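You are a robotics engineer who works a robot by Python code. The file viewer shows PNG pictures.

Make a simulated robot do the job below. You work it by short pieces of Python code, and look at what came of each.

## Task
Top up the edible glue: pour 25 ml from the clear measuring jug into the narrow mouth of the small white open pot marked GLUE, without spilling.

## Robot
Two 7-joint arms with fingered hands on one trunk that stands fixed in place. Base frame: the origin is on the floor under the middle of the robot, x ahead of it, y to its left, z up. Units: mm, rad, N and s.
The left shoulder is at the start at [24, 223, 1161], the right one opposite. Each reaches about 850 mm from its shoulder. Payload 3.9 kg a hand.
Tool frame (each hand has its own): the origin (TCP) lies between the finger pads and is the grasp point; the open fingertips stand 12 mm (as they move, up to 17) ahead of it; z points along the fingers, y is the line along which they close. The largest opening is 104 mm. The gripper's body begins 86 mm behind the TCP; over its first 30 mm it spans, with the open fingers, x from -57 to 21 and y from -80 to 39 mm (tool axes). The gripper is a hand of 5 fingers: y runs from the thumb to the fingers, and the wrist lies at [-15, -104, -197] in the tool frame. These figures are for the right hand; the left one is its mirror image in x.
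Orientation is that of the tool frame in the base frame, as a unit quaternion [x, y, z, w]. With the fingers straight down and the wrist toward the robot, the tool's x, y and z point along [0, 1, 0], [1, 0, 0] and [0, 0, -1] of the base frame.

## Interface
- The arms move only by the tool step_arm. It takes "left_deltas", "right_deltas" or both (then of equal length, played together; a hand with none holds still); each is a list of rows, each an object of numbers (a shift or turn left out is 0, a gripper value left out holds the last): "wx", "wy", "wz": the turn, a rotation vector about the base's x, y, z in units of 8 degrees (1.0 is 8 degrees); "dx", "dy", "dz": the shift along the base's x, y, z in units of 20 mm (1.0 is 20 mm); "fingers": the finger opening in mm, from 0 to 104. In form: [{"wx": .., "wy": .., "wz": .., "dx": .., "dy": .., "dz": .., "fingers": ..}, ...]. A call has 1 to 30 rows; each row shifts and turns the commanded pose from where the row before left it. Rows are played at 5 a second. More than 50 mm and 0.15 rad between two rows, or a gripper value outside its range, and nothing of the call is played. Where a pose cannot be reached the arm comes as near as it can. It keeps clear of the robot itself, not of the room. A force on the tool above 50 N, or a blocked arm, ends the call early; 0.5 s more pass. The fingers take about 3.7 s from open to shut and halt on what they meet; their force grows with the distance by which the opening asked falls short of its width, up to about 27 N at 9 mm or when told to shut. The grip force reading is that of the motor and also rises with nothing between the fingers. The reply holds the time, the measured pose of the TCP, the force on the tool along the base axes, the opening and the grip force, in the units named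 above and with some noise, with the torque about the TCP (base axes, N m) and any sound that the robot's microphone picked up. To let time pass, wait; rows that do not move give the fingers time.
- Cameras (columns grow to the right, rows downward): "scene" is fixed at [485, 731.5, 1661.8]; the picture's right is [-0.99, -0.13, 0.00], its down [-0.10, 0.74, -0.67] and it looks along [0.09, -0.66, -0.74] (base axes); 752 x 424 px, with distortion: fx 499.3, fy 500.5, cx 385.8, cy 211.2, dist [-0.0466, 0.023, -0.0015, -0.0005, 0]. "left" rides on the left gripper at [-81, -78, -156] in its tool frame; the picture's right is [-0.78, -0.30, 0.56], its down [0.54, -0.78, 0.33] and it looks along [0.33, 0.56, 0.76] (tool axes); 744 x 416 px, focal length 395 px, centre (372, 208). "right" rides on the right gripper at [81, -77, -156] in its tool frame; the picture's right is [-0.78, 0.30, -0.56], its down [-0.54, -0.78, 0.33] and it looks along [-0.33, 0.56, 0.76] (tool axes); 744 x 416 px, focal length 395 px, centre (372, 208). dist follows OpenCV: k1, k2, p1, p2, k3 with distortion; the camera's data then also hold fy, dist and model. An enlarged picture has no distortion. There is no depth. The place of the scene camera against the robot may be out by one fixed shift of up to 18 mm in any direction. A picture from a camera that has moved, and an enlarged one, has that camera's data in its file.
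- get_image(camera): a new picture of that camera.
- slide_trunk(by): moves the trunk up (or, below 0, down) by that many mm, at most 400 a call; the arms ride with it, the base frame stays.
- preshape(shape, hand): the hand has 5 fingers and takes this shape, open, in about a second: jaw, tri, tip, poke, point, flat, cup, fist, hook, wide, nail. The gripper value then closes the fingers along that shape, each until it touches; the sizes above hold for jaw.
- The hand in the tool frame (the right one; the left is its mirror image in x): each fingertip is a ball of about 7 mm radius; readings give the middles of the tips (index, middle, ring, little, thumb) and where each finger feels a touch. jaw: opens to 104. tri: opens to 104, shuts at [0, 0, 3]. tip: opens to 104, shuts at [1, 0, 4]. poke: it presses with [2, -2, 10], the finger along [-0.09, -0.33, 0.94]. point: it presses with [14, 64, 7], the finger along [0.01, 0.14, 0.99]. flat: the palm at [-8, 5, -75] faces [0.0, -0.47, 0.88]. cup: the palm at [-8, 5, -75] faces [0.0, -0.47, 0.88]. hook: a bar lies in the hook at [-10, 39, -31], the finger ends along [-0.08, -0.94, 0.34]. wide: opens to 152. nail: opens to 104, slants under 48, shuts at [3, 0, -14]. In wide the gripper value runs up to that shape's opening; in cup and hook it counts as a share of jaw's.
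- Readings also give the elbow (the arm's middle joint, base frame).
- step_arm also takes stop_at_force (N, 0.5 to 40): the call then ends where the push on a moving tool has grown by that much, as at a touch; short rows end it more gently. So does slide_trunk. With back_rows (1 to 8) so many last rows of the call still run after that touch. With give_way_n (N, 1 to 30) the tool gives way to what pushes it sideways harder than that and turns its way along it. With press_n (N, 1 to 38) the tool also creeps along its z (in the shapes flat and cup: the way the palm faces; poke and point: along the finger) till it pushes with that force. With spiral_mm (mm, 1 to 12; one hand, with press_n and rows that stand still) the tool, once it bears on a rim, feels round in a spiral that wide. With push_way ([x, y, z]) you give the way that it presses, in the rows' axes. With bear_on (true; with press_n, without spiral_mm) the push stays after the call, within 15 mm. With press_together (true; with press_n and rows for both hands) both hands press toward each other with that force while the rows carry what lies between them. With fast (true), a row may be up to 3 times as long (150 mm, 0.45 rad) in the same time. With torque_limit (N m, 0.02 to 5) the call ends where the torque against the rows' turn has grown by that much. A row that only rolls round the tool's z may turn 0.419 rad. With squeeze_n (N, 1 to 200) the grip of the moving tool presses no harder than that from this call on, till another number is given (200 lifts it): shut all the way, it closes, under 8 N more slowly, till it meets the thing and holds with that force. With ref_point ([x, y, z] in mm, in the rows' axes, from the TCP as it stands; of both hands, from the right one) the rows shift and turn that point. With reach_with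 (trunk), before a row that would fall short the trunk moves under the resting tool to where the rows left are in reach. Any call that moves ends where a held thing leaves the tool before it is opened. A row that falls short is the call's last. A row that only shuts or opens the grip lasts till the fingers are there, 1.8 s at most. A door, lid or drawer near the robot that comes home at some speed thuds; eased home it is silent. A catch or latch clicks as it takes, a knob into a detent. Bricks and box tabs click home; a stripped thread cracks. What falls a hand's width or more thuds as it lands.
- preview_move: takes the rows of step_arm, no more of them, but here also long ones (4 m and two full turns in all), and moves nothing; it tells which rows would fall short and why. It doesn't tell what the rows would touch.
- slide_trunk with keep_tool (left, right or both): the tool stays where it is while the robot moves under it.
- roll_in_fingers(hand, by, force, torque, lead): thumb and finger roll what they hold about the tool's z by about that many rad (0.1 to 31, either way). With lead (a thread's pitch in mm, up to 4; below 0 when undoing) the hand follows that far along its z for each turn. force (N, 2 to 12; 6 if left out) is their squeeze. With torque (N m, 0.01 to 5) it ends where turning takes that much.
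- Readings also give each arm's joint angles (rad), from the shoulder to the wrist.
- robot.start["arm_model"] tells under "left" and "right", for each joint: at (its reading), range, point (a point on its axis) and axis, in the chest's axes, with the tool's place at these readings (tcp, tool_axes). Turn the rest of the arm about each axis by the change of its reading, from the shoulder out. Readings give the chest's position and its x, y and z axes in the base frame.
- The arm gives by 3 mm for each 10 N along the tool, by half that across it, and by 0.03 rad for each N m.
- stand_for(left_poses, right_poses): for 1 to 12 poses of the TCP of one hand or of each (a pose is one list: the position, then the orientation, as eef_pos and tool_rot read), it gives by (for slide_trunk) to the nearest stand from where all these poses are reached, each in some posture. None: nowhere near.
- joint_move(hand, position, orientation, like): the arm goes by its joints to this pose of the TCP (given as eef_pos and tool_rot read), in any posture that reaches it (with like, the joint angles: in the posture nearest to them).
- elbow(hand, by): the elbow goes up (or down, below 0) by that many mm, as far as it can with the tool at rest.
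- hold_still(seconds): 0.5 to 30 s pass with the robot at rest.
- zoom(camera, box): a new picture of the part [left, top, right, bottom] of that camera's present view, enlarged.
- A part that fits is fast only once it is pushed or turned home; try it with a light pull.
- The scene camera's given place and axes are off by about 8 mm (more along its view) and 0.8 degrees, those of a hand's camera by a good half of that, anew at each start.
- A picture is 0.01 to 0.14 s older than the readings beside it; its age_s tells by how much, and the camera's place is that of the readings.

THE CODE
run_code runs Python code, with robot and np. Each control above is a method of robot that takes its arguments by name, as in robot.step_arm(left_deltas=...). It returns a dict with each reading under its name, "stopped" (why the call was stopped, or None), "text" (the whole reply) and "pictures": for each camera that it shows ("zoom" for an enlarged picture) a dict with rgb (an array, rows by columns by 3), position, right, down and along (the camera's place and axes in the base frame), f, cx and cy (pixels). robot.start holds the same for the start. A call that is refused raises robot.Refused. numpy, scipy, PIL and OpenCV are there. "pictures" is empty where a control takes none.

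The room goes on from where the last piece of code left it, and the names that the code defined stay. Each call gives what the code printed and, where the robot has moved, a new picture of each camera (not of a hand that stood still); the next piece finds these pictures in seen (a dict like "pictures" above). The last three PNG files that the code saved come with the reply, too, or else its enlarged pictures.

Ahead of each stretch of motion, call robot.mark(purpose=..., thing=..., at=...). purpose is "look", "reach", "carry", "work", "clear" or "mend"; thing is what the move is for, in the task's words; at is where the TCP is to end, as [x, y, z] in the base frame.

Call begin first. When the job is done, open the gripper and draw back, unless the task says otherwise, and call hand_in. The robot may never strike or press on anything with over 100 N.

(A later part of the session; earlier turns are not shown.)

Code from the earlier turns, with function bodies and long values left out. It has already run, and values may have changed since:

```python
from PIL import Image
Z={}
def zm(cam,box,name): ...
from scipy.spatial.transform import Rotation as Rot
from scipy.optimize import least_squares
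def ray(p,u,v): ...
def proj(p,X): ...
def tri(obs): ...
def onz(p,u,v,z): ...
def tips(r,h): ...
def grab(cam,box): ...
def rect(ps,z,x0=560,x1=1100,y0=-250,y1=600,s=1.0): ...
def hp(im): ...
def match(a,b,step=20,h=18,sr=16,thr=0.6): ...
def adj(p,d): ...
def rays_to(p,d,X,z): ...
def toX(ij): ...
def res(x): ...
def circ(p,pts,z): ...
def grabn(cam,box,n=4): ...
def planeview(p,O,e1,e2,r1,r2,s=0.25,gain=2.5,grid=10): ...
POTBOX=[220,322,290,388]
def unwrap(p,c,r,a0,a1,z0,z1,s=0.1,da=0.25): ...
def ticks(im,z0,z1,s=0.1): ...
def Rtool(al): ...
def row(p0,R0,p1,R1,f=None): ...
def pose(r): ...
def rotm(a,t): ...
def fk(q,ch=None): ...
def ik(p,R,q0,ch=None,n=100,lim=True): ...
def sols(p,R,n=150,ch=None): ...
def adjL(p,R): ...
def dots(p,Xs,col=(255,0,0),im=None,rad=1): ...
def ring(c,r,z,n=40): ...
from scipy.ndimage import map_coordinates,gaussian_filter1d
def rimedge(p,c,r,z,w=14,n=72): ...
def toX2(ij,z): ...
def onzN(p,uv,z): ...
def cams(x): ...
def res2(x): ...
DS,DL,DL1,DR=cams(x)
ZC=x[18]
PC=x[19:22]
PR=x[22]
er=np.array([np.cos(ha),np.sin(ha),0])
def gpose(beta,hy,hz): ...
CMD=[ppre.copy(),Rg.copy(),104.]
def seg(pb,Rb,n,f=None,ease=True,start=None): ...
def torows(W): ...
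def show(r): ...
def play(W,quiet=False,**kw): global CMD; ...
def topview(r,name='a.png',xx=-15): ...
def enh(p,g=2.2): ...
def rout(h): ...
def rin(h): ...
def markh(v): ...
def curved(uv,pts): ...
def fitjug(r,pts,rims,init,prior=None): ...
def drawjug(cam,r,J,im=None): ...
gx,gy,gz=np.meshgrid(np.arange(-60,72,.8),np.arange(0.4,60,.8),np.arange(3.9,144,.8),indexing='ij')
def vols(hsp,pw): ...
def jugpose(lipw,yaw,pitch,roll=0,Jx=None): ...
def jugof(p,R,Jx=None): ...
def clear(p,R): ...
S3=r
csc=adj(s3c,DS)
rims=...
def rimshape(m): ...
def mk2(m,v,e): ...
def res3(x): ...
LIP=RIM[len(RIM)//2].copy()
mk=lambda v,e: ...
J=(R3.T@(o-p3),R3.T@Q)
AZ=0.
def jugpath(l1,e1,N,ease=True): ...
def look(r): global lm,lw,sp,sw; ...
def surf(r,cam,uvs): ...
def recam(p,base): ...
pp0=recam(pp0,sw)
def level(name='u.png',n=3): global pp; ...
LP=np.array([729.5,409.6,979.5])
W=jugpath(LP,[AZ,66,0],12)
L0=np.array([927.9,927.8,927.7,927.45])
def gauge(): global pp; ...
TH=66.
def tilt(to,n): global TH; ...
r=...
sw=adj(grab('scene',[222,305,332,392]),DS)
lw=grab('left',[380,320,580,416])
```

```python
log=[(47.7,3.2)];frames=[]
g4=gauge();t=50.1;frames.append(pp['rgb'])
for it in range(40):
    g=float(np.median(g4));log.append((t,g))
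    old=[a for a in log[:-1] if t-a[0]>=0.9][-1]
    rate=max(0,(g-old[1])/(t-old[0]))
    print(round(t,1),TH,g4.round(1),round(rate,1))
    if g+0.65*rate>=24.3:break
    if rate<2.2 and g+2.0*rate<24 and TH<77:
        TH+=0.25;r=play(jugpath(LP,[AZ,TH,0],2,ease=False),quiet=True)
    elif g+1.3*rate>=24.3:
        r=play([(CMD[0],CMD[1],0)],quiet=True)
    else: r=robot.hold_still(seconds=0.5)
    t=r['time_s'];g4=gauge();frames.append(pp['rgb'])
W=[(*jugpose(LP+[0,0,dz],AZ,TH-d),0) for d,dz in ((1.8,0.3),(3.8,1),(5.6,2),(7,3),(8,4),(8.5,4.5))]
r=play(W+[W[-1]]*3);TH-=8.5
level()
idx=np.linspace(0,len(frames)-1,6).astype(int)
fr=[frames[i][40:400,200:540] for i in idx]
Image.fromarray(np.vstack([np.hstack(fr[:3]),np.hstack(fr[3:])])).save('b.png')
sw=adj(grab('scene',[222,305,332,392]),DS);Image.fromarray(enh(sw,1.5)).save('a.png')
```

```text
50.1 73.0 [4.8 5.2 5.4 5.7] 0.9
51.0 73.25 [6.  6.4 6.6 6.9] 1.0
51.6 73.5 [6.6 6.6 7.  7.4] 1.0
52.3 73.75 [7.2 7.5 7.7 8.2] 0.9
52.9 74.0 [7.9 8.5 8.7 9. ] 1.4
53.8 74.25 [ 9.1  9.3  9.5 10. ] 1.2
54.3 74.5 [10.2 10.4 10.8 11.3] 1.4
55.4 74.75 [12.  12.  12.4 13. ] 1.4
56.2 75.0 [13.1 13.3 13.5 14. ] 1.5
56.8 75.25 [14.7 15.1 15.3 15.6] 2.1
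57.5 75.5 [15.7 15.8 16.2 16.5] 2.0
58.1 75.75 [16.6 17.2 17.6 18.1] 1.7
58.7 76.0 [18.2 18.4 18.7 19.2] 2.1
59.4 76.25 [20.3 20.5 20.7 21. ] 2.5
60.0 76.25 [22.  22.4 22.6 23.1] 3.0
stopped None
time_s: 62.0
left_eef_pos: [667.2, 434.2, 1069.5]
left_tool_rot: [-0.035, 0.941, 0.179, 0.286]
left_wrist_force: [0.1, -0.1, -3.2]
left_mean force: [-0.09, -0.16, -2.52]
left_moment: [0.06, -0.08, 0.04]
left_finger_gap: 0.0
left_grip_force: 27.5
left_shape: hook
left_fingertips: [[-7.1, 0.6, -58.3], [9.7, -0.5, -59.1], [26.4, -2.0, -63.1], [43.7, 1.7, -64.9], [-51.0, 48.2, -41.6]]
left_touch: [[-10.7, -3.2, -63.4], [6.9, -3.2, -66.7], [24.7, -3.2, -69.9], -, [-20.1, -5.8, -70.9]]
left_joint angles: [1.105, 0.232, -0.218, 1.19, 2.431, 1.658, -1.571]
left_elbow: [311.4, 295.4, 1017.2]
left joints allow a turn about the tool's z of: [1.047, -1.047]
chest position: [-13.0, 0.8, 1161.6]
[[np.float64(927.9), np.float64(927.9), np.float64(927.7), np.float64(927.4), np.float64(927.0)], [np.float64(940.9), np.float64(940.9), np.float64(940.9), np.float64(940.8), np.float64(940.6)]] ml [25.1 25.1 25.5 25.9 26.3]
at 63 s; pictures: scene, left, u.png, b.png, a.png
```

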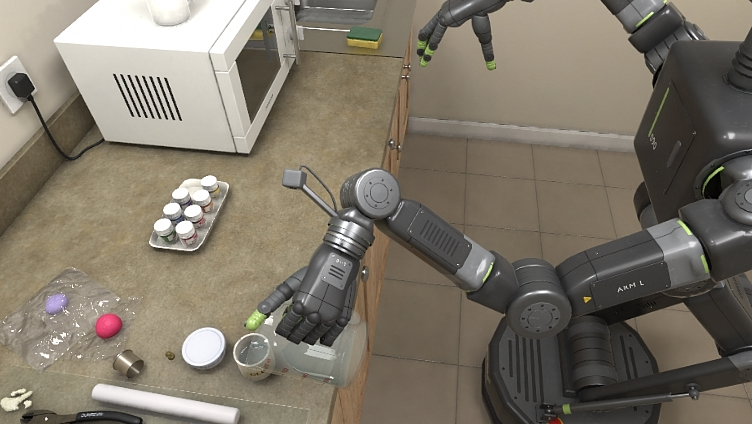

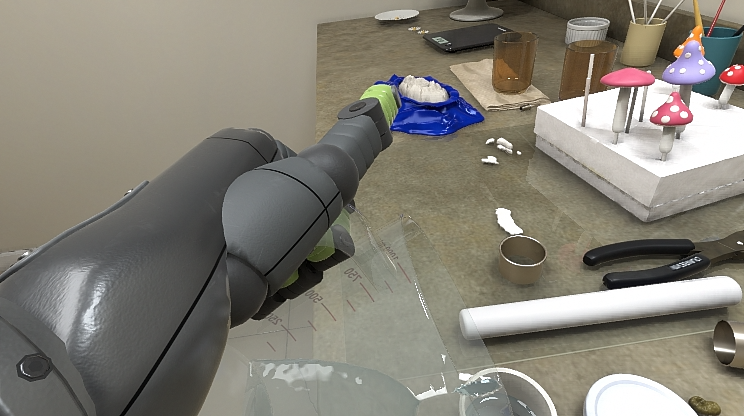

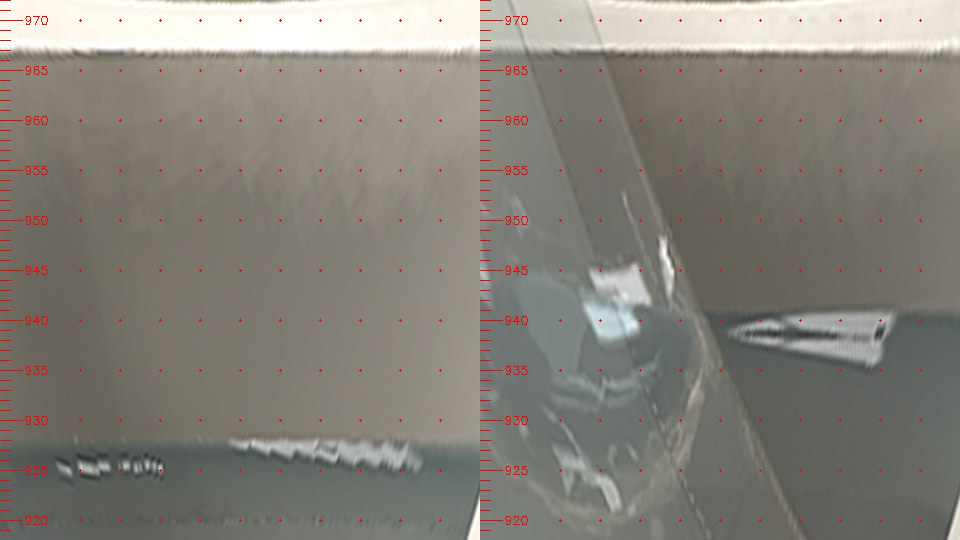

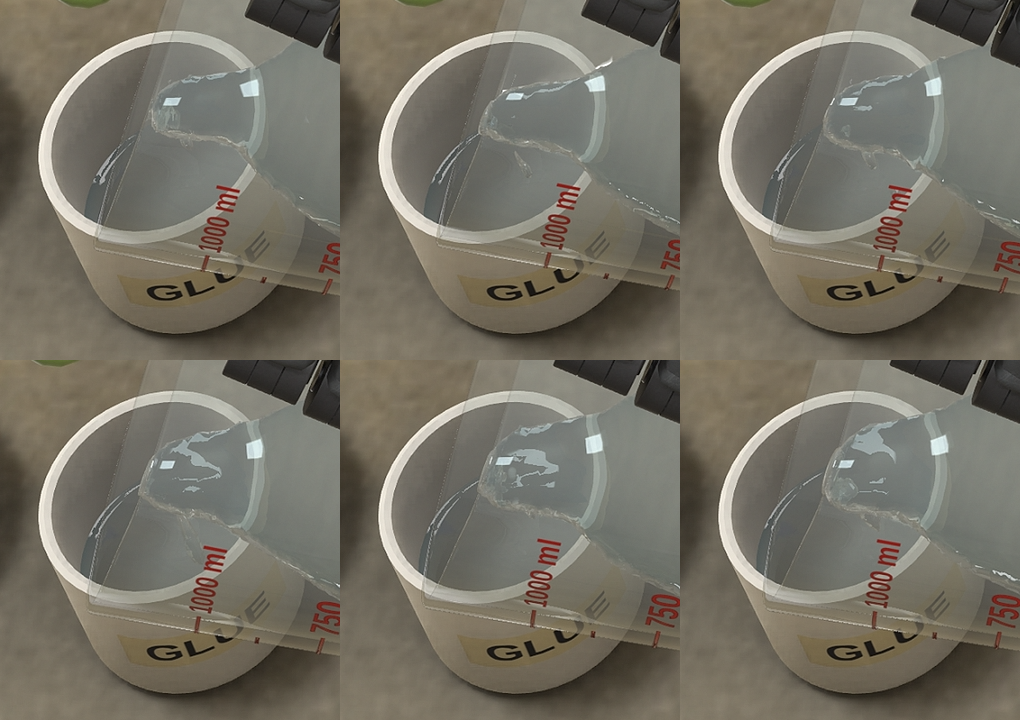

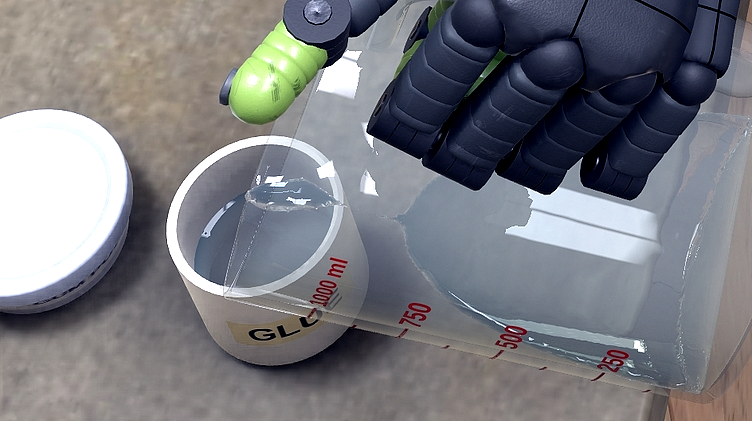

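```python
l0,e0=jugof(*CMD[:2]);W=[];N=16
for i in range(1,N+1):
    s=i/N;s=s*s*(3-2*s)
    W.append((*jugpose(l0+np.array([0,0,55])*s,AZ,e0[1]+(40-e0[1])*s),0))
print([clear(*w[:2]) for w in W[::3]])
robot.mark(purpose='carry',thing='clear measuring jug',at=[float(v) for v in W[-1][0].round()])
r=play(W);S5=r
look(r);level()
Image.fromarray(lm['rgb']).save('b.png')
```

```text
[(np.float64(37.2), np.float64(17.5)), (np.float64(35.5), np.float64(23.6)), (np.float64(33.1), np.float64(33.4)), (np.float64(31.5), np.float64(40.3)), (np.float64(31.2), np.float64(43.2)), (np.float64(31.3), np.float64(43.8))]
stopped None
time_s: 66.3
left_eef_pos: [634.1, 434.3, 1085.9]
left_tool_rot: [-0.075, 0.845, 0.166, 0.502]
left_wrist_force: [-0.3, -1.0, -3.2]
left_moment: [0.04, -0.05, 0.01]
left_finger_gap: 0.0
left_grip_force: 26.9
left_shape: hook
left_fingertips: [[-7.1, 0.6, -58.3], [9.7, -0.5, -59.1], [26.4, -2.0, -63.1], [43.7, 1.7, -64.9], [-51.0, 48.2, -41.6]]
left_touch: [[-11.0, -3.5, -63.2], [7.1, -3.5, -66.7], [24.5, -4.3, -70.1], -, [-19.7, -5.6, -71.0]]
left_joint angles: [0.827, 0.276, -0.161, 1.581, 2.367, 1.504, -1.236]
left_elbow: [260.0, 309.2, 950.3]
left joints allow a turn about the tool's z of: [1.92, -4.189]
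chest position: [-13.5, 0.9, 1162.5]
model [array([ 728.2,  409.1, 1039.2]), array([ 0. , 40.5,  0.2])]
[[np.float64(927.9), np.float64(927.9), np.float64(927.7), np.float64(927.4), np.float64(927.0)], [np.float64(939.8), np.float64(939.9), np.float64(939.8), np.float64(939.4), np.float64(939.1)]] ml [23.  23.2 23.4 23.2 23.4]
at 66 s; pictures: scene, left, c.png, u.png, b.png
```

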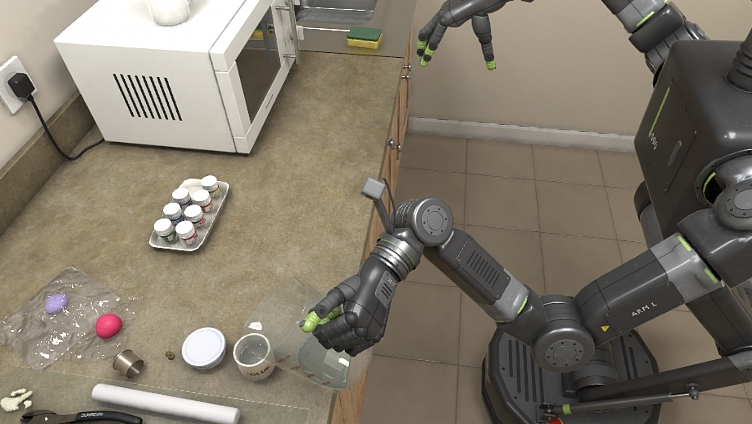

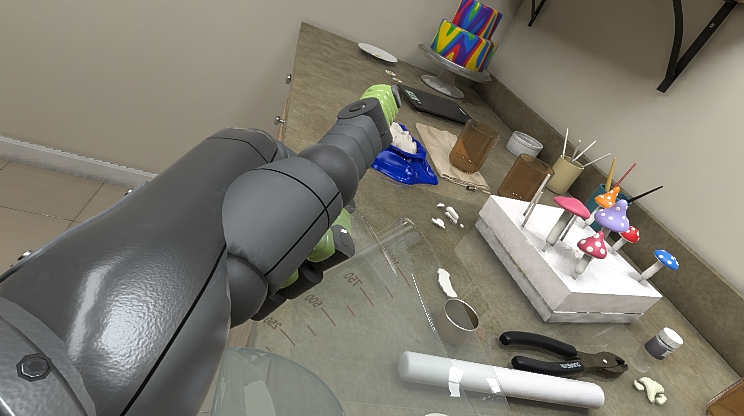

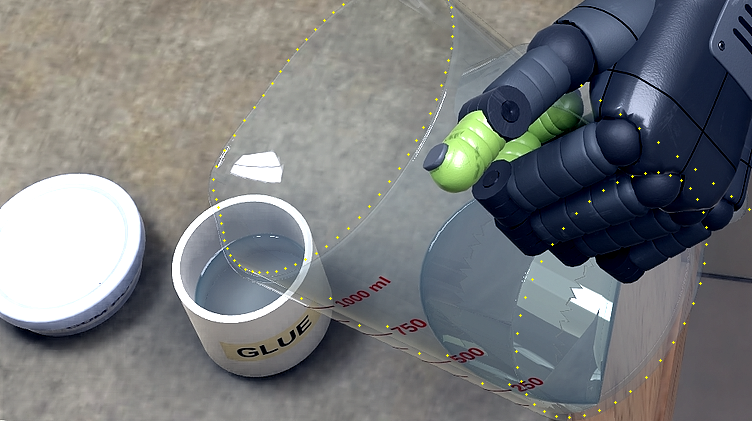

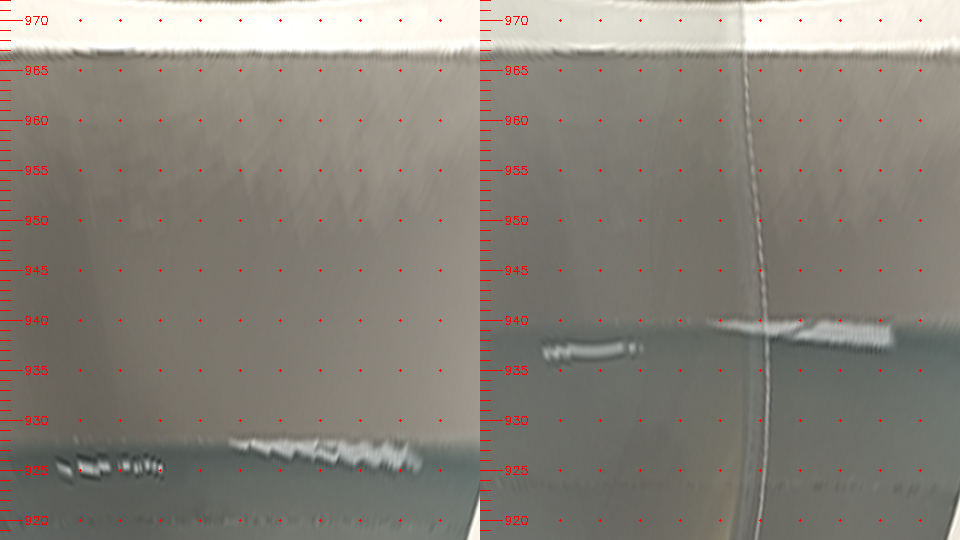

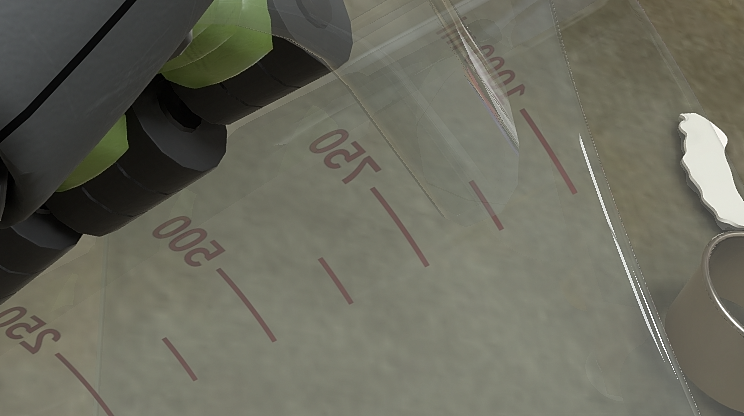

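```python
p5,R5=pose(S5)
old=[(250,0,62,355),(500,0,224,273),(500,1,279,347),(750,0,380,194),(750,1,433,273),(1000,1,582,203),(1000,0,531,118)]
new=[(250,0,56,353),(500,0,218,269),(500,1,274,341),(750,0,372,187),(750,1,427,266),(1000,1,575,194),(1000,0,523,109)]
ptsn=[]
for a,b in zip(old,new):
    X=mk(a[0],a[1]);uv=proj(lm,p5+R5@(J[0]+J[1]@X))[0]
    ptsn.append((lm,X,uv+np.array(b[2:])-a[2:],.15))
J5=fitjug(S5,ptsn,[],J,prior=(4,.04))
print([(J5[0]+J5[1]@[-(93.3+(h-30)*.024),0,h]).round(1) for h in (30,60,90,115)],(J5[1]@[0,1,0]).round(2))
s5=adj(grabn('scene',[232,272,372,395],5),DS);Image.fromarray(drawjug(s5,S5,J5,enh(s5,1.6))).save('a.png')
s5b=adj(grabn('scene',[262,328,372,392],4),DS);Image.fromarray(enh(s5b,1.5)).save('b.png')
pp=adj(grabn('scene',POTBOX,6),DS)
Image.fromarray(np.hstack([pp0['rgb'][:,150:620],pp['rgb'][:,150:620]])).save('c.png')
print(gauge())
```

```text
res [ 0.3 -0.2 -0.6 -0.5 -0.3  0.9  0.6  0.4 -0.1 -0.3  0.2 -0.4 -0.2  0.2 -0.  -0.1 -0.1 -0.2 -0.2  0.2]
base [581.1 409.2 977.4] lip [ 727.4  410.3 1040.7] ZYX [ 0.6 39.9  0.2] lip in tool [ -6.7 -59.1  88.2]
[array([ 72.4,   1.6, -84.6]), array([ 42.8,   1. , -79.5]), array([ 13.2,   0.4, -74.4]), array([-11.4,  -0. , -70.2])] [0.04 0.94 0.35]
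[23.00122637 23.3878016  23.3878016  23.29115779]
at 66 s; pictures: a.png, b.png, c.png
```

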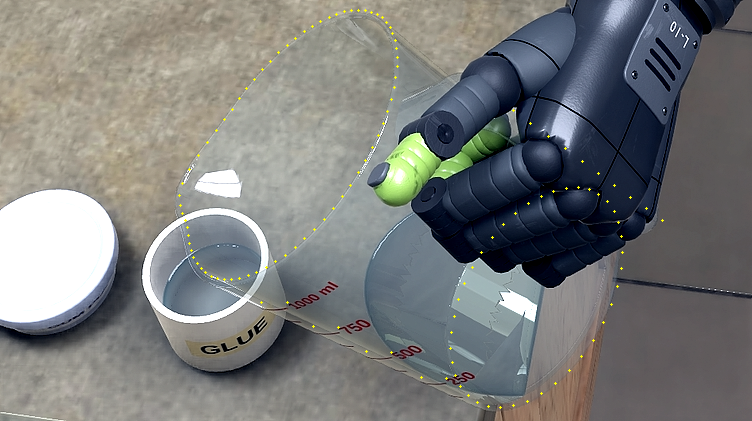

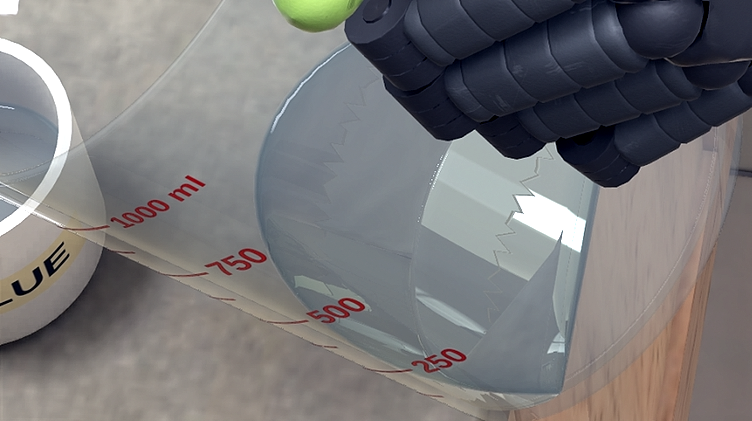

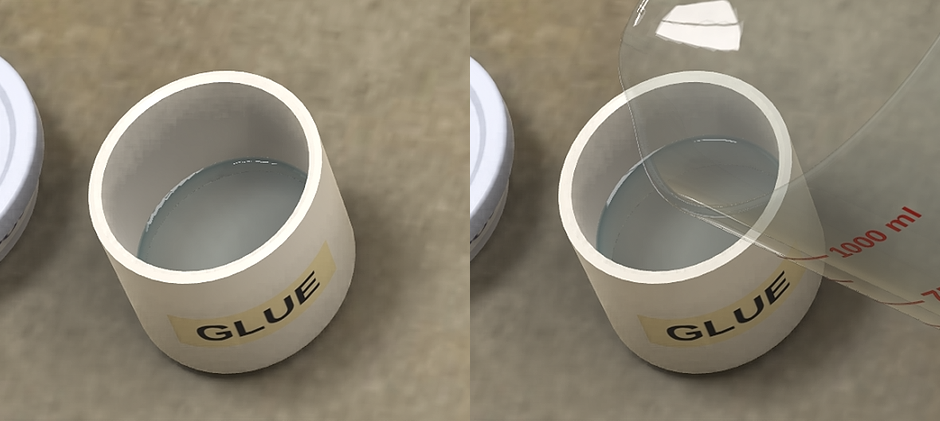

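```python
def surf2(r,Jx,cam,side,floor):
    p,R=pose(r);o=p+R@Jx[0];Q=R@Jx[1]
    a=np.radians(np.arange(-130,130,.25));r0=rin(0)-1.0;k=0.0612
    A=np.c_[r0*np.cos(a),r0*np.sin(a),0*a]@Q.T+o;D=np.c_[k*np.cos(a),k*np.sin(a),1+0*a]@Q.T
    ys=np.arange(-60,60,.25);F=np.c_[0*ys,ys,3.9+0*ys]@Q.T+o
    def f(x):
        n=np.array([x[1],0,1.]);c=np.array([620,400,x[0]])
        O=A+D*(((c-A)@n)/(D@n))[:,None];G=F+Q[:,0]*(((c-F)@n)/(Q[:,0]@n))[:,None]
        return np.r_[curved(proj(cam,O),np.array(side,float)),curved(proj(cam,G),np.array(floor,float))]
    s=least_squares(f,[985.,0.001],diff_step=[1e-4,.1],x_scale=[1,.01])
    n=np.array([s.x[1],0,1.]);c=np.array([620,400,s.x[0]]);m=np.hypot(gx,gy)<rin(gz)-0.4;nn=n@Q
    return s.x.round(3),(((o-c)@n+nn[0]*gx[m]+nn[2]*gz[m])<0).sum()*2*.512/1000,s.fun.round(1)
Ja=fitjug(S3,[(csc,mk(v,0),uv,.2) for v,uv in ((1000,(138,205)),(750,(247,241)),(500,(360,279)),(250,(479,318)))],rims[:1],J,prior=(1.5,.02))
Jb=fitjug(S5,[(s5b,mk(v,0),uv,.2) for v,uv in ((1000,(108,227)),(750,(206,273)),(500,(307,321)),(250,(411,370)))],[(s5,[(180,195),(190,260),(225,282),(270,268),(320,225),(360,168),(392,100),(400,45),(357,10),(300,38),(240,102),(195,165)],.7)],J5,prior=(1.5,.02))
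print(surf2(S3,Ja,csc,[(279,115),(290,70),(300,195),(340,245),(430,296)],[(666,135),(655,230),(641,320)]))
print(surf2(S5,Jb,s5b,[(256,195),(268,135),(305,78),(268,260),(305,308),(370,353)],[(598,195),(580,285),(563,380)]))
```

```text
res [-0.7 -1.1 -0.1 -0.2  0.8  0.2  0.1  1.2  0.2  1.4  0.1  0.1 -2.9 -1.7  1.6  3.1 -1.5  0.   0.7 -1.1 -1.7 -0.4 -0.3  0.5 -0.4  0.3  0.1  0.3  0. ]
base [564.3 395.1 981.3] lip [ 719.6  394.8 1017.1] ZYX [-6.5 50.1 -6.9] lip in tool [ -4.5 -61.8  90.1]
res [-0.9 -1.3 -0.3 -0.4  0.2 -0.2  0.8  0.5 -0.3  1.  -1.5 -1.2 -1.4 -2.  -0.1  2.9  2.5  0.1 -0.4 -0.7  0.3  1.   0.6 -0.1 -0.1  0. ]
base [581.2 410.9 976.9] lip [ 727.2  412.3 1040.6] ZYX [ 0.7 39.8  0.1] lip in tool [ -6.4 -57.2  88.9]
(array([987.86 ,   0.001]), np.float64(128.30310400000002), array([-1.2,  0.8, -0.9,  2.8,  1.5,  0.5, -1.1,  1. ]))
(array([985.999,  -0.017]), np.float64(101.976064), array([-0.2, -2.2, -1.7,  5.5,  3.7,  0.7, -0.5,  0.9,  0.3]))
at 66 s; pictures: none, as the robot has not moved
```

```python
J=J5
LP=np.array([730.5,409.3,979.5])
l0,e0=jugof(*CMD[:2]);W=[];N=24;TH=72.4
for i in range(1,N+1):
    s=i/N;s=1-(1-s)**1.25;s=s*s*(3-2*s)
    W.append((*jugpose(l0+(LP-l0)*s,*(e0+(np.array([AZ,TH,0])-e0)*s)),0))
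print([clear(*w[:2]) for w in W[::4]])
robot.mark(purpose='work',thing='pour from the clear measuring jug into the GLUE pot',at=[float(v) for v in jugpose(LP,AZ,74.5)[0].round()])
r=play(W,quiet=True);frames=[]
g4=gauge();tlive=None
for it in range(20):
    g=float(np.median(g4));frames.append(pp['rgb'])
    print(r['time_s'],round(TH,1),[a.round(1) for a in jugof(*pose(r))],g4.round(1))
    if r['stopped'] or g>=25.9:break
    if g>24.3:
        tlive=tlive or r['time_s']
        if r['time_s']-tlive>2.0:break
        r=play([(CMD[0],CMD[1],0)],quiet=True)
    elif TH<76.5:
        TH+=0.3;r=play(jugpath(LP,[AZ,TH,0],2,ease=False),quiet=True)
    else:break
    g4=gauge()
W=[(*jugpose(LP+[0,0,dz],AZ,TH-d),0) for d,dz in ((1.8,0.3),(3.8,1),(5.8,2),(7.8,4),(10,7),(12.5,11),(15,16),(17.5,21),(19.5,25),(21,28),(22,30),(22.5,31))]
r=play(W);TH-=22.5
level()
fr=[f[40:400,200:540] for f in ([frames[0]]*3+frames)[-3:]]
Image.fromarray(np.hstack(fr)).save('b.png')
sw=adj(grab('scene',[222,305,332,392]),DS);Image.fromarray(enh(sw,1.5)).save('a.png')
```

```text
[(np.float64(31.8), np.float64(44.7)), (np.float64(32.3), np.float64(43.6)), (np.float64(34.4), np.float64(38.8)), (np.float64(38.2), np.float64(29.1)), (np.float64(41.9), np.float64(20.0)), (np.float64(44.0), np.float64(14.0))]
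71.4 72.4 [array([730.4, 410.4, 980.9]), array([ 0.2, 72.8,  0.2])] [22.6 22.8 22.8 23.3]
72.1 72.7 [array([730.7, 409.5, 979.7]), array([ 0.2, 72.8,  0.2])] [22.8 22.8 22.8 23.3]
72.7 73.0 [array([730.6, 410.6, 979.7]), array([ 0.9, 73.1,  1. ])] [22.8 23.  23.  23.1]
73.6 73.3 [array([728.2, 410. , 980.7]), array([ 0.1, 73.5,  0.1])] [22.6 22.8 22.8 23.3]
74.4 73.6 [array([728.1, 409.7, 980.1]), array([ 0.5, 73.8,  0.4])] [22.8 23.  23.  23.3]
75.4 73.9 [array([727.4, 410.2, 980.5]), array([ 0.5, 74.1,  0.7])] [22.8 22.8 22.8 23.1]
76.2 74.2 [array([731.1, 409.9, 980.9]), array([ 0.1, 74.4,  0. ])] [22.8 22.8 23.  23.3]
76.8 74.5 [array([731. , 409.8, 980.5]), array([ 0.1, 74.5,  0.1])] [23.  23.2 23.4 23.5]
77.5 74.8 [array([730.2, 408.8, 979.4]), array([ 0.4, 74.8,  0.5])] [26.3 26.5 26.9 27.2]
stopped None
time_s: 80.3
left_eef_pos: [649.0, 434.5, 1071.9]
left_tool_rot: [-0.054, 0.896, 0.17, 0.406]
left_wrist_force: [-0.7, -0.9, -2.9]
left_moment: [0.06, -0.1, -0.02]
left_finger_gap: 0.0
left_grip_force: 26.7
left_shape: hook
left_fingertips: [[-7.1, 0.6, -58.3], [10.4, -0.4, -60.7], [26.4, -2.0, -63.1], [43.7, 1.7, -64.9], [-51.0, 48.2, -41.6]]
left_touch: [[-10.7, -1.6, -63.4], [6.2, -2.4, -67.4], [23.7, -3.9, -70.2], -, [-20.3, -5.2, -70.9]]
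left_joint angles: [0.934, 0.257, -0.175, 1.443, 2.405, 1.581, -1.414]
left_elbow: [280.5, 305.1, 976.1]
left joints allow a turn about the tool's z of: [1.047, -4.363]
chest position: [-13.3, 0.9, 1162.2]
[[np.float64(927.9), np.float64(927.9), np.float64(927.7), np.float64(927.4), np.float64(927.0)], [np.float64(942.1), np.float64(942.1), np.float64(942.2), np.float64(942.1), np.float64(941.9)]] ml [27.4 27.4 28.  28.4 28.8]
at 81 s; pictures: scene, left, u.png, b.png, a.png
```

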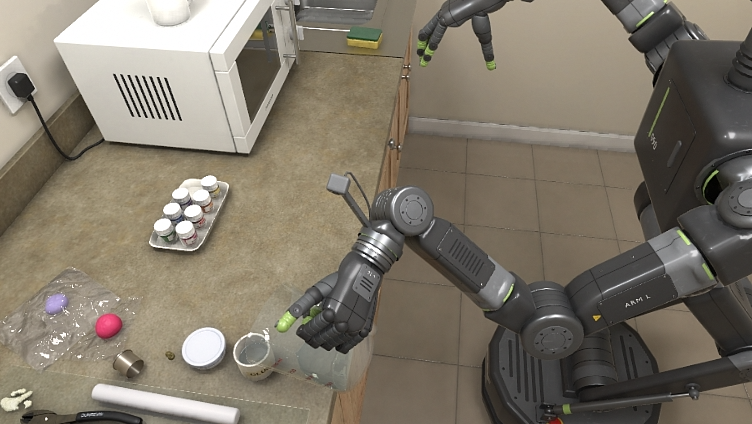

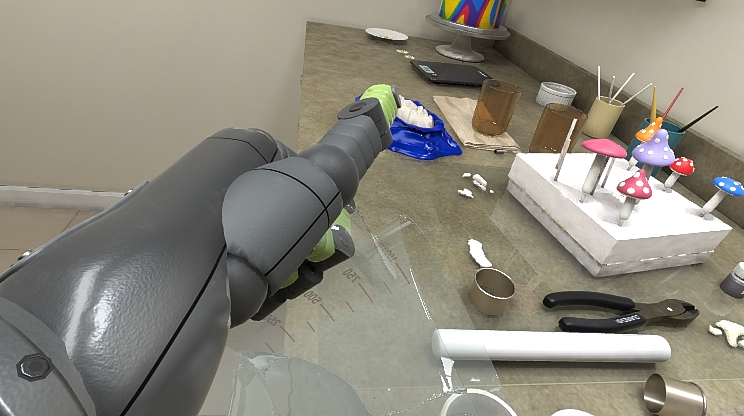

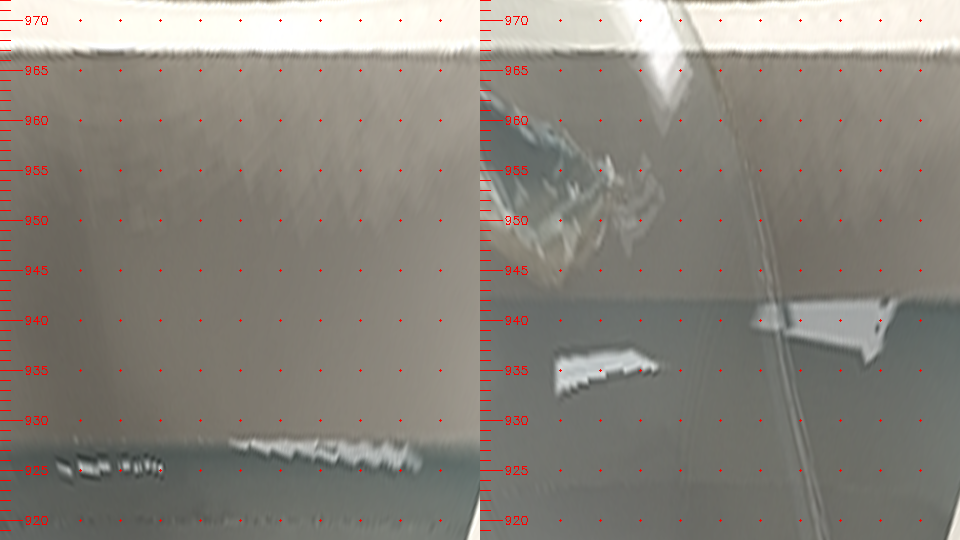

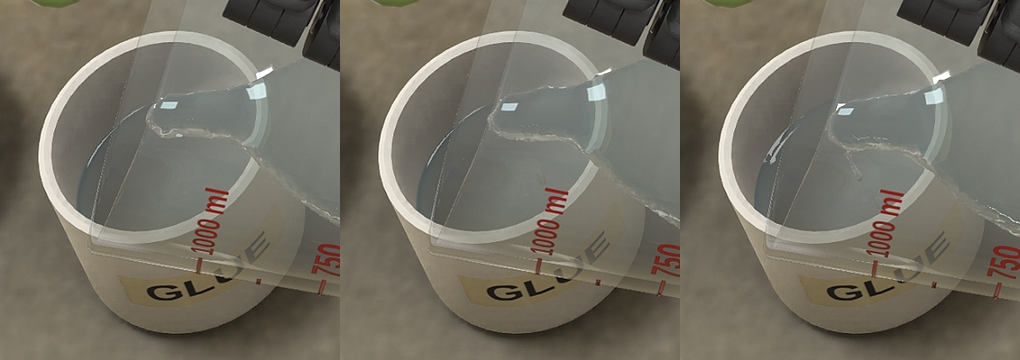

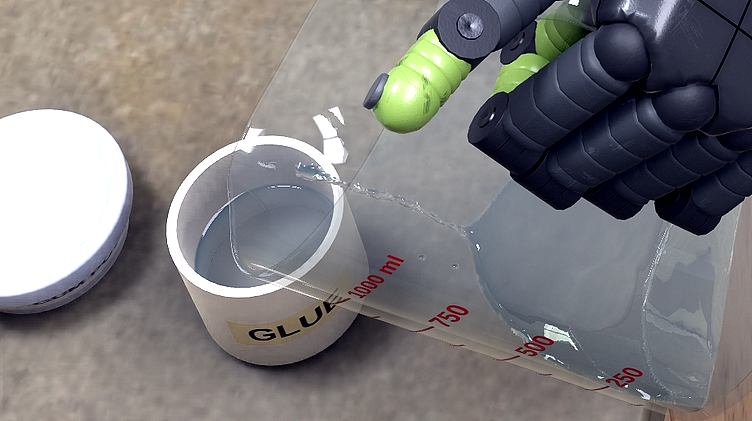

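```python
def jugpose_c(c,e,cj=np.array([0,0,72.])):
    Q=Rot.from_euler('ZYX',e,degrees=True).as_matrix();return jugpose(c+Q@(LIP-cj),*e)
l0,e0=jugof(*CMD[:2]);c0=CMD[0]+CMD[1]@(J[0]+J[1]@[0,0,72.])
c1=np.array([707.8,109.5,ZC+72+14]);e1=np.array([-61.4,0,0]);W=[];N=28
for i in range(1,N+1):
    s=i/N;s=s*s*(3-2*s);sp_=1-(1-s)**1.8
    W.append((*jugpose_c(c0+(c1-c0)*np.array([s,s,s**1.5])+np.array([0,0,28])*np.sin(np.pi*s),e0+(e1-e0)*np.array([s,sp_,s])),0))
for w in W[::3]:print(w[0].round(),clear(*w[:2]),(w[0]+w[1]@[15,-104,-197]).round(),(w[0]+w[1]@[59,-52,-129]).round())
pe,Re=W[-1][:2]
print(robot.preview_move(left_deltas=torows(W+[(pe-[0,0,15],Re,0),(pe+er*110+[0,0,10],Re,0)]))['text'])
```

```text
[ 649.  433. 1075.] (np.float64(28.1), np.float64(34.0)) [ 522.  268. 1156.] [ 530.  342. 1095.]
[ 650.  417. 1080.] (np.float64(30.5), np.float64(37.9)) [ 508.  260. 1151.] [ 525.  333. 1091.]
[ 653.  386. 1089.] (np.float64(35.8), np.float64(44.9)) [ 485.  247. 1138.] [ 519.  316. 1081.]
[ 657.  347. 1096.] (np.float64(42.8), np.float64(54.3)) [ 465.  235. 1119.] [ 518.  296. 1066.]
[ 665.  304. 1096.] (np.float64(47.8), np.float64(73.2)) [ 456.  226. 1092.] [ 526.  273. 1046.]
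[ 676.  260. 1088.] (np.float64(46.7), np.float64(107.7)) [ 458.  218. 1063.] [ 540.  249. 1023.]
[ 690.  218. 1073.] (np.float64(38.9), np.float64(149.3)) [ 470.  209. 1034.] [558. 224. 999.]
[ 703.  182. 1058.] (np.float64(27.7), np.float64(185.7)) [ 485.  201. 1011.] [576. 202. 979.]
[ 712.  156. 1047.] (np.float64(18.0), np.float64(210.4)) [498. 194. 998.] [588. 187. 966.]
[ 716.  147. 1043.] (np.float64(14.0), np.float64(219.5)) [503. 192. 993.] [593. 181. 962.]
every row is in reach
left fingertips at the last pose, as now bent (base frame): [[619.0, 283.0, 1049.0], [618.0, 282.0, 1032.0], [617.0, 280.0, 1015.0], [620.0, 280.0, 998.0], [656.0, 314.0, 1094.0]]
at 83 s; pictures: scene
```

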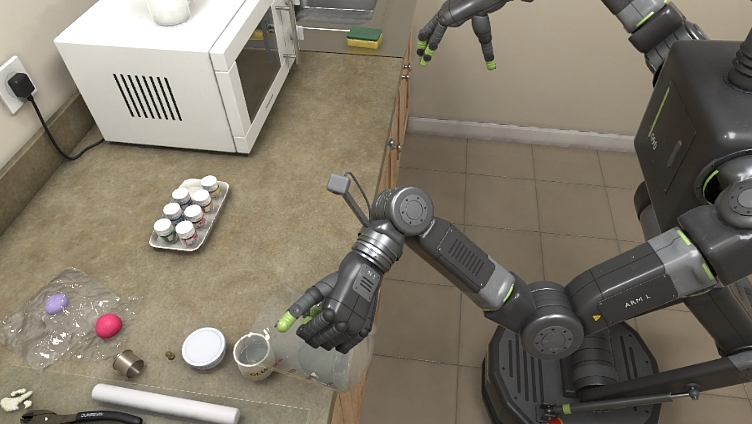

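```python
robot.mark(purpose='carry',thing='clear measuring jug',at=[float(v) for v in (pe-[0,0,14]).round()])
r=play(W);S6=r;p6,R6=pose(r);print(jugof(p6,R6));print(gauge())
lm=adjL(grabn('left',[290,240,430,345],2),R6);Image.fromarray(lm['rgb']).save('a.png')
s6=adj(grabn('scene',[262,130,356,240],4),DS);Image.fromarray(drawjug(s6,r,J,enh(s6,2))).save('b.png')
r6=adj(grabn('right',[60,0,320,140],3),DR);Image.fromarray(drawjug(r6,r,J,enh(r6,2))).save('c.png')
```

```text
stopped None
time_s: 89.6
left_eef_pos: [715.1, 147.7, 1042.9]
left_tool_rot: [0.212, 0.602, -0.276, 0.718]
left_wrist_force: [0.1, -0.6, -2.0]
left_moment: [0.06, -0.01, 0.03]
left_finger_gap: 0.0
left_grip_force: 26.8
left_shape: hook
left_fingertips: [[-7.1, 0.6, -58.3], [10.4, -0.4, -60.7], [27.4, -1.6, -64.9], [43.7, 1.7, -64.9], [-51.0, 48.2, -41.6]]
left_touch: [[-10.7, -1.9, -62.8], [7.1, -3.1, -66.9], [24.4, -3.6, -70.6], -, [-19.4, -5.8, -71.4]]
left_joint angles: [0.675, 0.241, -0.419, 1.422, 2.555, 0.384, -0.476]
left_elbow: [226.4, 291.7, 911.6]
left joints allow a turn about the tool's z of: [0.175, -0.175]
chest position: [-11.7, 0.0, 1162.5]
(array([ 741.74246279,   47.67613202, 1067.37550852]), array([-61.19219196,   0.40851019,  -0.1722207 ]))
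[24.93410253 25.12739015 25.12739015 25.22403396]
at 90 s; pictures: scene, left, a.png, b.png, c.png
```

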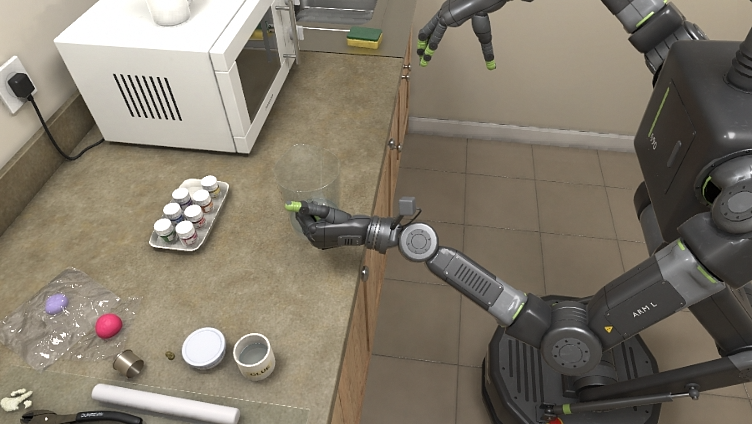

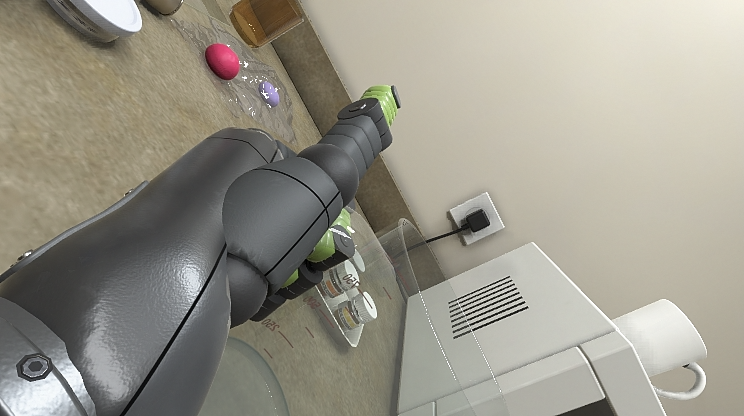

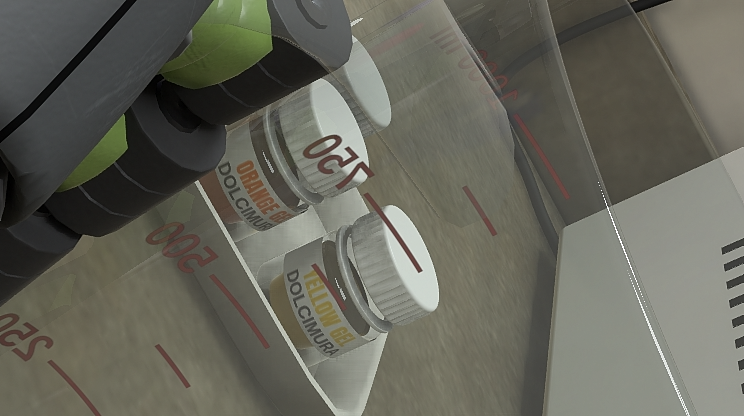

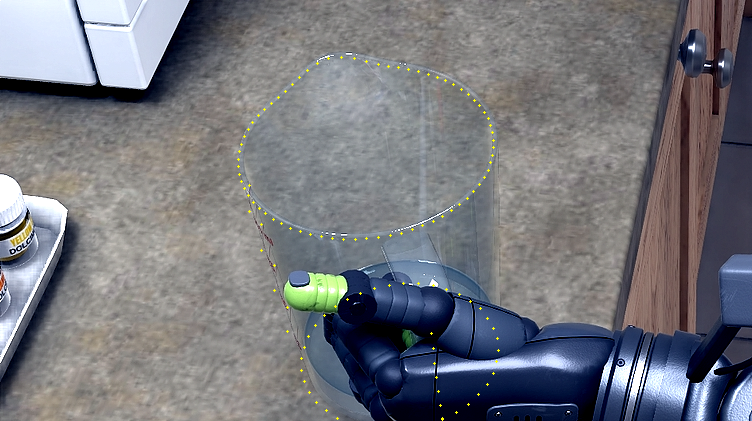

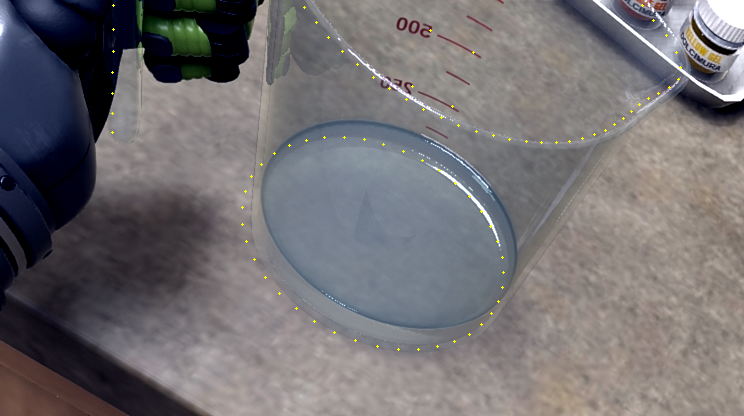

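```python
W=[(pe-[0,0,d],Re,0) for d in (2.5,5,7.5,9.5,11,12,13,14,15,16,17,18)]
r=play(W,stop_at_force=2.5);S7=r;p7,R7=pose(r);print(jugof(p7,R7))
r7=adj(grabn('right',[60,0,320,140],3),DR);Image.fromarray(drawjug(r7,r,J,enh(r7,2))).save('c.png')
r7h=adj(grabn('right',[60,0,190,72],3),DR);Image.fromarray(enh(r7h,1.6)).save('b.png')
```

```text
stopped stopped in row 11 (left hand): the force on the tool changed by as much as was asked; the commanded pose now lies on the row's line, as far along as the tool got
time_s: 92.3
left_eef_pos: [713.9, 148.6, 1030.4]
left_tool_rot: [0.213, 0.601, -0.275, 0.719]
left_wrist_force: [-0.9, 0.7, -0.6]
left_moment: [0.03, -0.09, -0.03]
left_finger_gap: 0.0
left_grip_force: 27.3
left_shape: hook
left_fingertips: [[-6.8, 0.1, -57.7], [10.4, -0.4, -60.7], [26.5, -2.6, -64.0], [43.7, 1.7, -64.9], [-51.0, 48.2, -41.6]]
left_touch: [[-10.8, -2.2, -62.6], [7.2, -2.6, -67.2], [23.3, -3.1, -70.7], -, [-19.8, -6.4, -70.6]]
left_joint angles: [0.653, 0.218, -0.391, 1.396, 2.503, 0.344, -0.454]
left_elbow: [221.5, 288.1, 903.1]
left joints allow a turn about the tool's z of: [0.175, -0.175]
chest position: [-12.0, 0.0, 1162.4]
stopped in row 11 (left hand): the force on the tool changed by as much as was asked; the commanded pose now lies on the row's line, as far along as the tool got
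(array([ 740.49005345,   48.5450171 , 1054.80522405]), array([-61.16995601,   0.39215709,   0.05546913]))
at 92 s; pictures: scene, left, c.png, b.png
```

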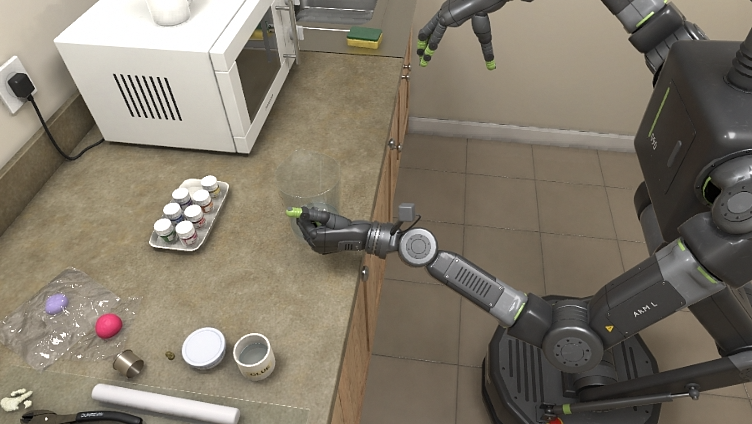

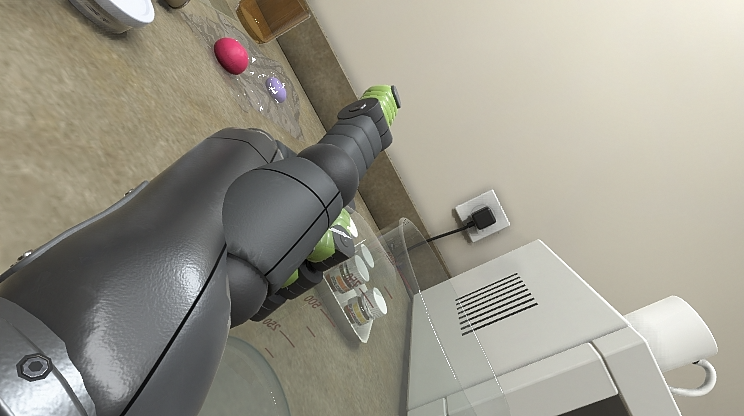

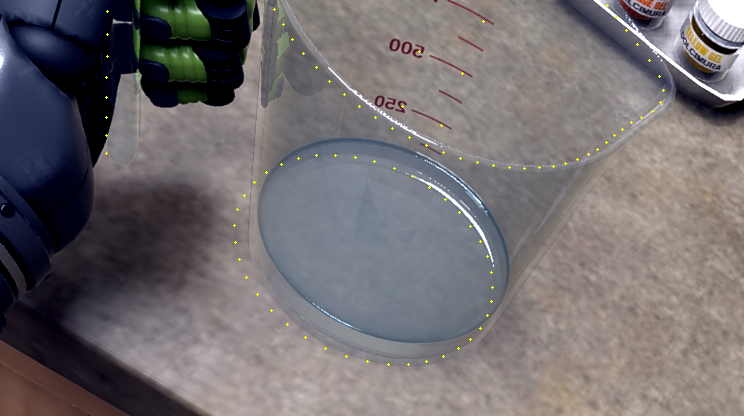

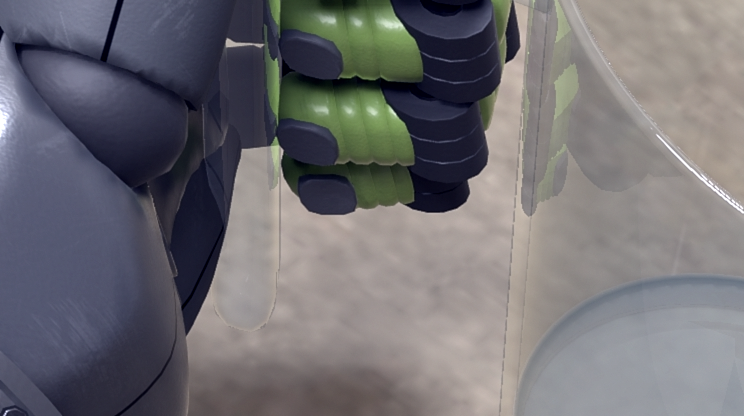

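```python
pend=p7+er*115+np.array([-70,0,70])
robot.mark(purpose='clear',thing='clear measuring jug',at=[float(v) for v in pend.round()])
W=[(p7,R7,20)]
for i in range(1,12):
    s=min(1,i/6);W.append((p7+(er*7+[0,0,-4])*s,R7,20+5.6*i))
r=play(W)
if r['left_finger_gap']>27 and not r['stopped']:
    a=CMD[0].copy();b=a+er*75;c=a+er*105+[-20,0,10];W=[];N=16
    for i in range(1,N+1):
        s=i/N;s=s*s*(3-2*s)
        W.append(((1-s)**3*a+3*s*(1-s)**2*b+3*s*s*(1-s)*c+s**3*pend,R7,min(104,82+5.6*i)))
    print(robot.preview_move(left_deltas=torows(W))['text'])
    r=play(W)
```

```text
stopped None
time_s: 95.6
left_eef_pos: [711.2, 152.7, 1025.8]
left_tool_rot: [0.212, 0.602, -0.276, 0.719]
left_wrist_force: [1.0, 0.9, -0.4]
left_mean force: [0.1, 0.06, 0.03]
left_moment: [0.0, -0.01, 0.0]
left_finger_gap: 31.0
left_grip_force: 0.0
left_shape: hook
left_fingertips: [[-7.3, 21.9, -21.2], [9.5, 23.9, -16.9], [26.9, 19.2, -21.6], [44.8, 12.7, -35.1], [-50.6, 47.5, -41.4]]
left_joint angles: [0.635, 0.23, -0.386, 1.41, 2.503, 0.337, -0.447]
left_elbow: [219.8, 290.2, 905.0]
left joints allow a turn about the tool's z of: [0.175, -0.175]
chest position: [-12.2, -0.1, 1162.5]
every row is in reach
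left fingertips at the last pose, as now bent (base frame): [[587.0, 280.0, 1101.0], [594.0, 276.0, 1085.0], [589.0, 273.0, 1068.0], [576.0, 274.0, 1048.0], [584.0, 318.0, 1139.0]]
stopped None
time_s: 99.8
left_eef_pos: [589.0, 249.6, 1098.4]
left_tool_rot: [0.211, 0.602, -0.276, 0.719]
left_wrist_force: [0.2, 0.1, -0.2]
left_moment: [0.02, -0.03, 0.01]
left_finger_gap: 39.5
left_grip_force: 0.0
left_shape: hook
left_fingertips: [[-7.9, 33.0, -16.9], [9.8, 37.0, -11.2], [28.5, 30.3, -15.0], [46.5, 20.9, -30.0], [-50.6, 47.5, -41.4]]
left_joint angles: [0.496, 0.841, -0.482, 2.005, 2.791, 0.635, -0.234]
left_elbow: [138.9, 463.8, 966.6]
left joints allow a turn about the tool's z of: [0.524, 0.0]
chest position: [-14.8, 1.4, 1162.5]
at 100 s; pictures: scene, left
```

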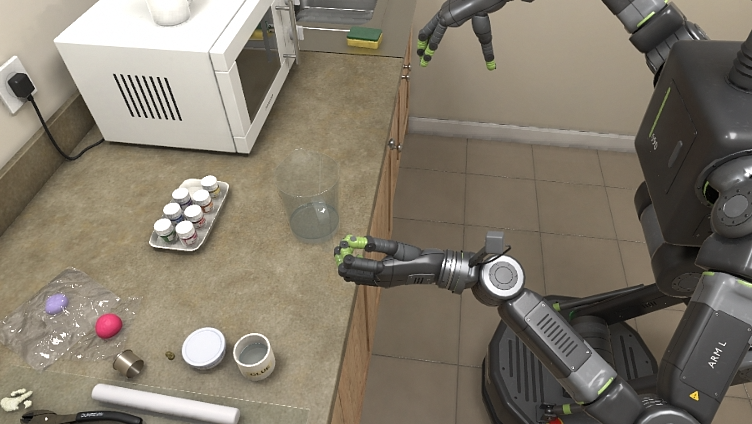

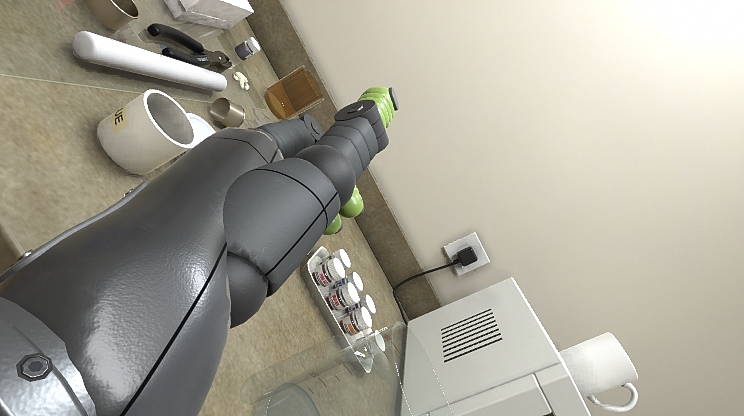

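```python
level()
a=grab('scene',[250,135,380,265]);Image.fromarray(np.hstack([Z['s_jug']['rgb'][:,180:560],a['rgb'][:,180:560]])).save('a.png')
b=grabn('scene',[190,250,380,400],3);Image.fromarray(b['rgb']).save('b.png')
```

```text
[[np.float64(927.9), np.float64(927.9), np.float64(927.7), np.float64(927.4), np.float64(927.0)], [np.float64(940.8), np.float64(940.8), np.float64(940.7), np.float64(940.4), np.float64(940.1)]] ml [24.9 24.9 25.1 25.1 25.3]
at 100 s; pictures: u.png, a.png, b.png
```

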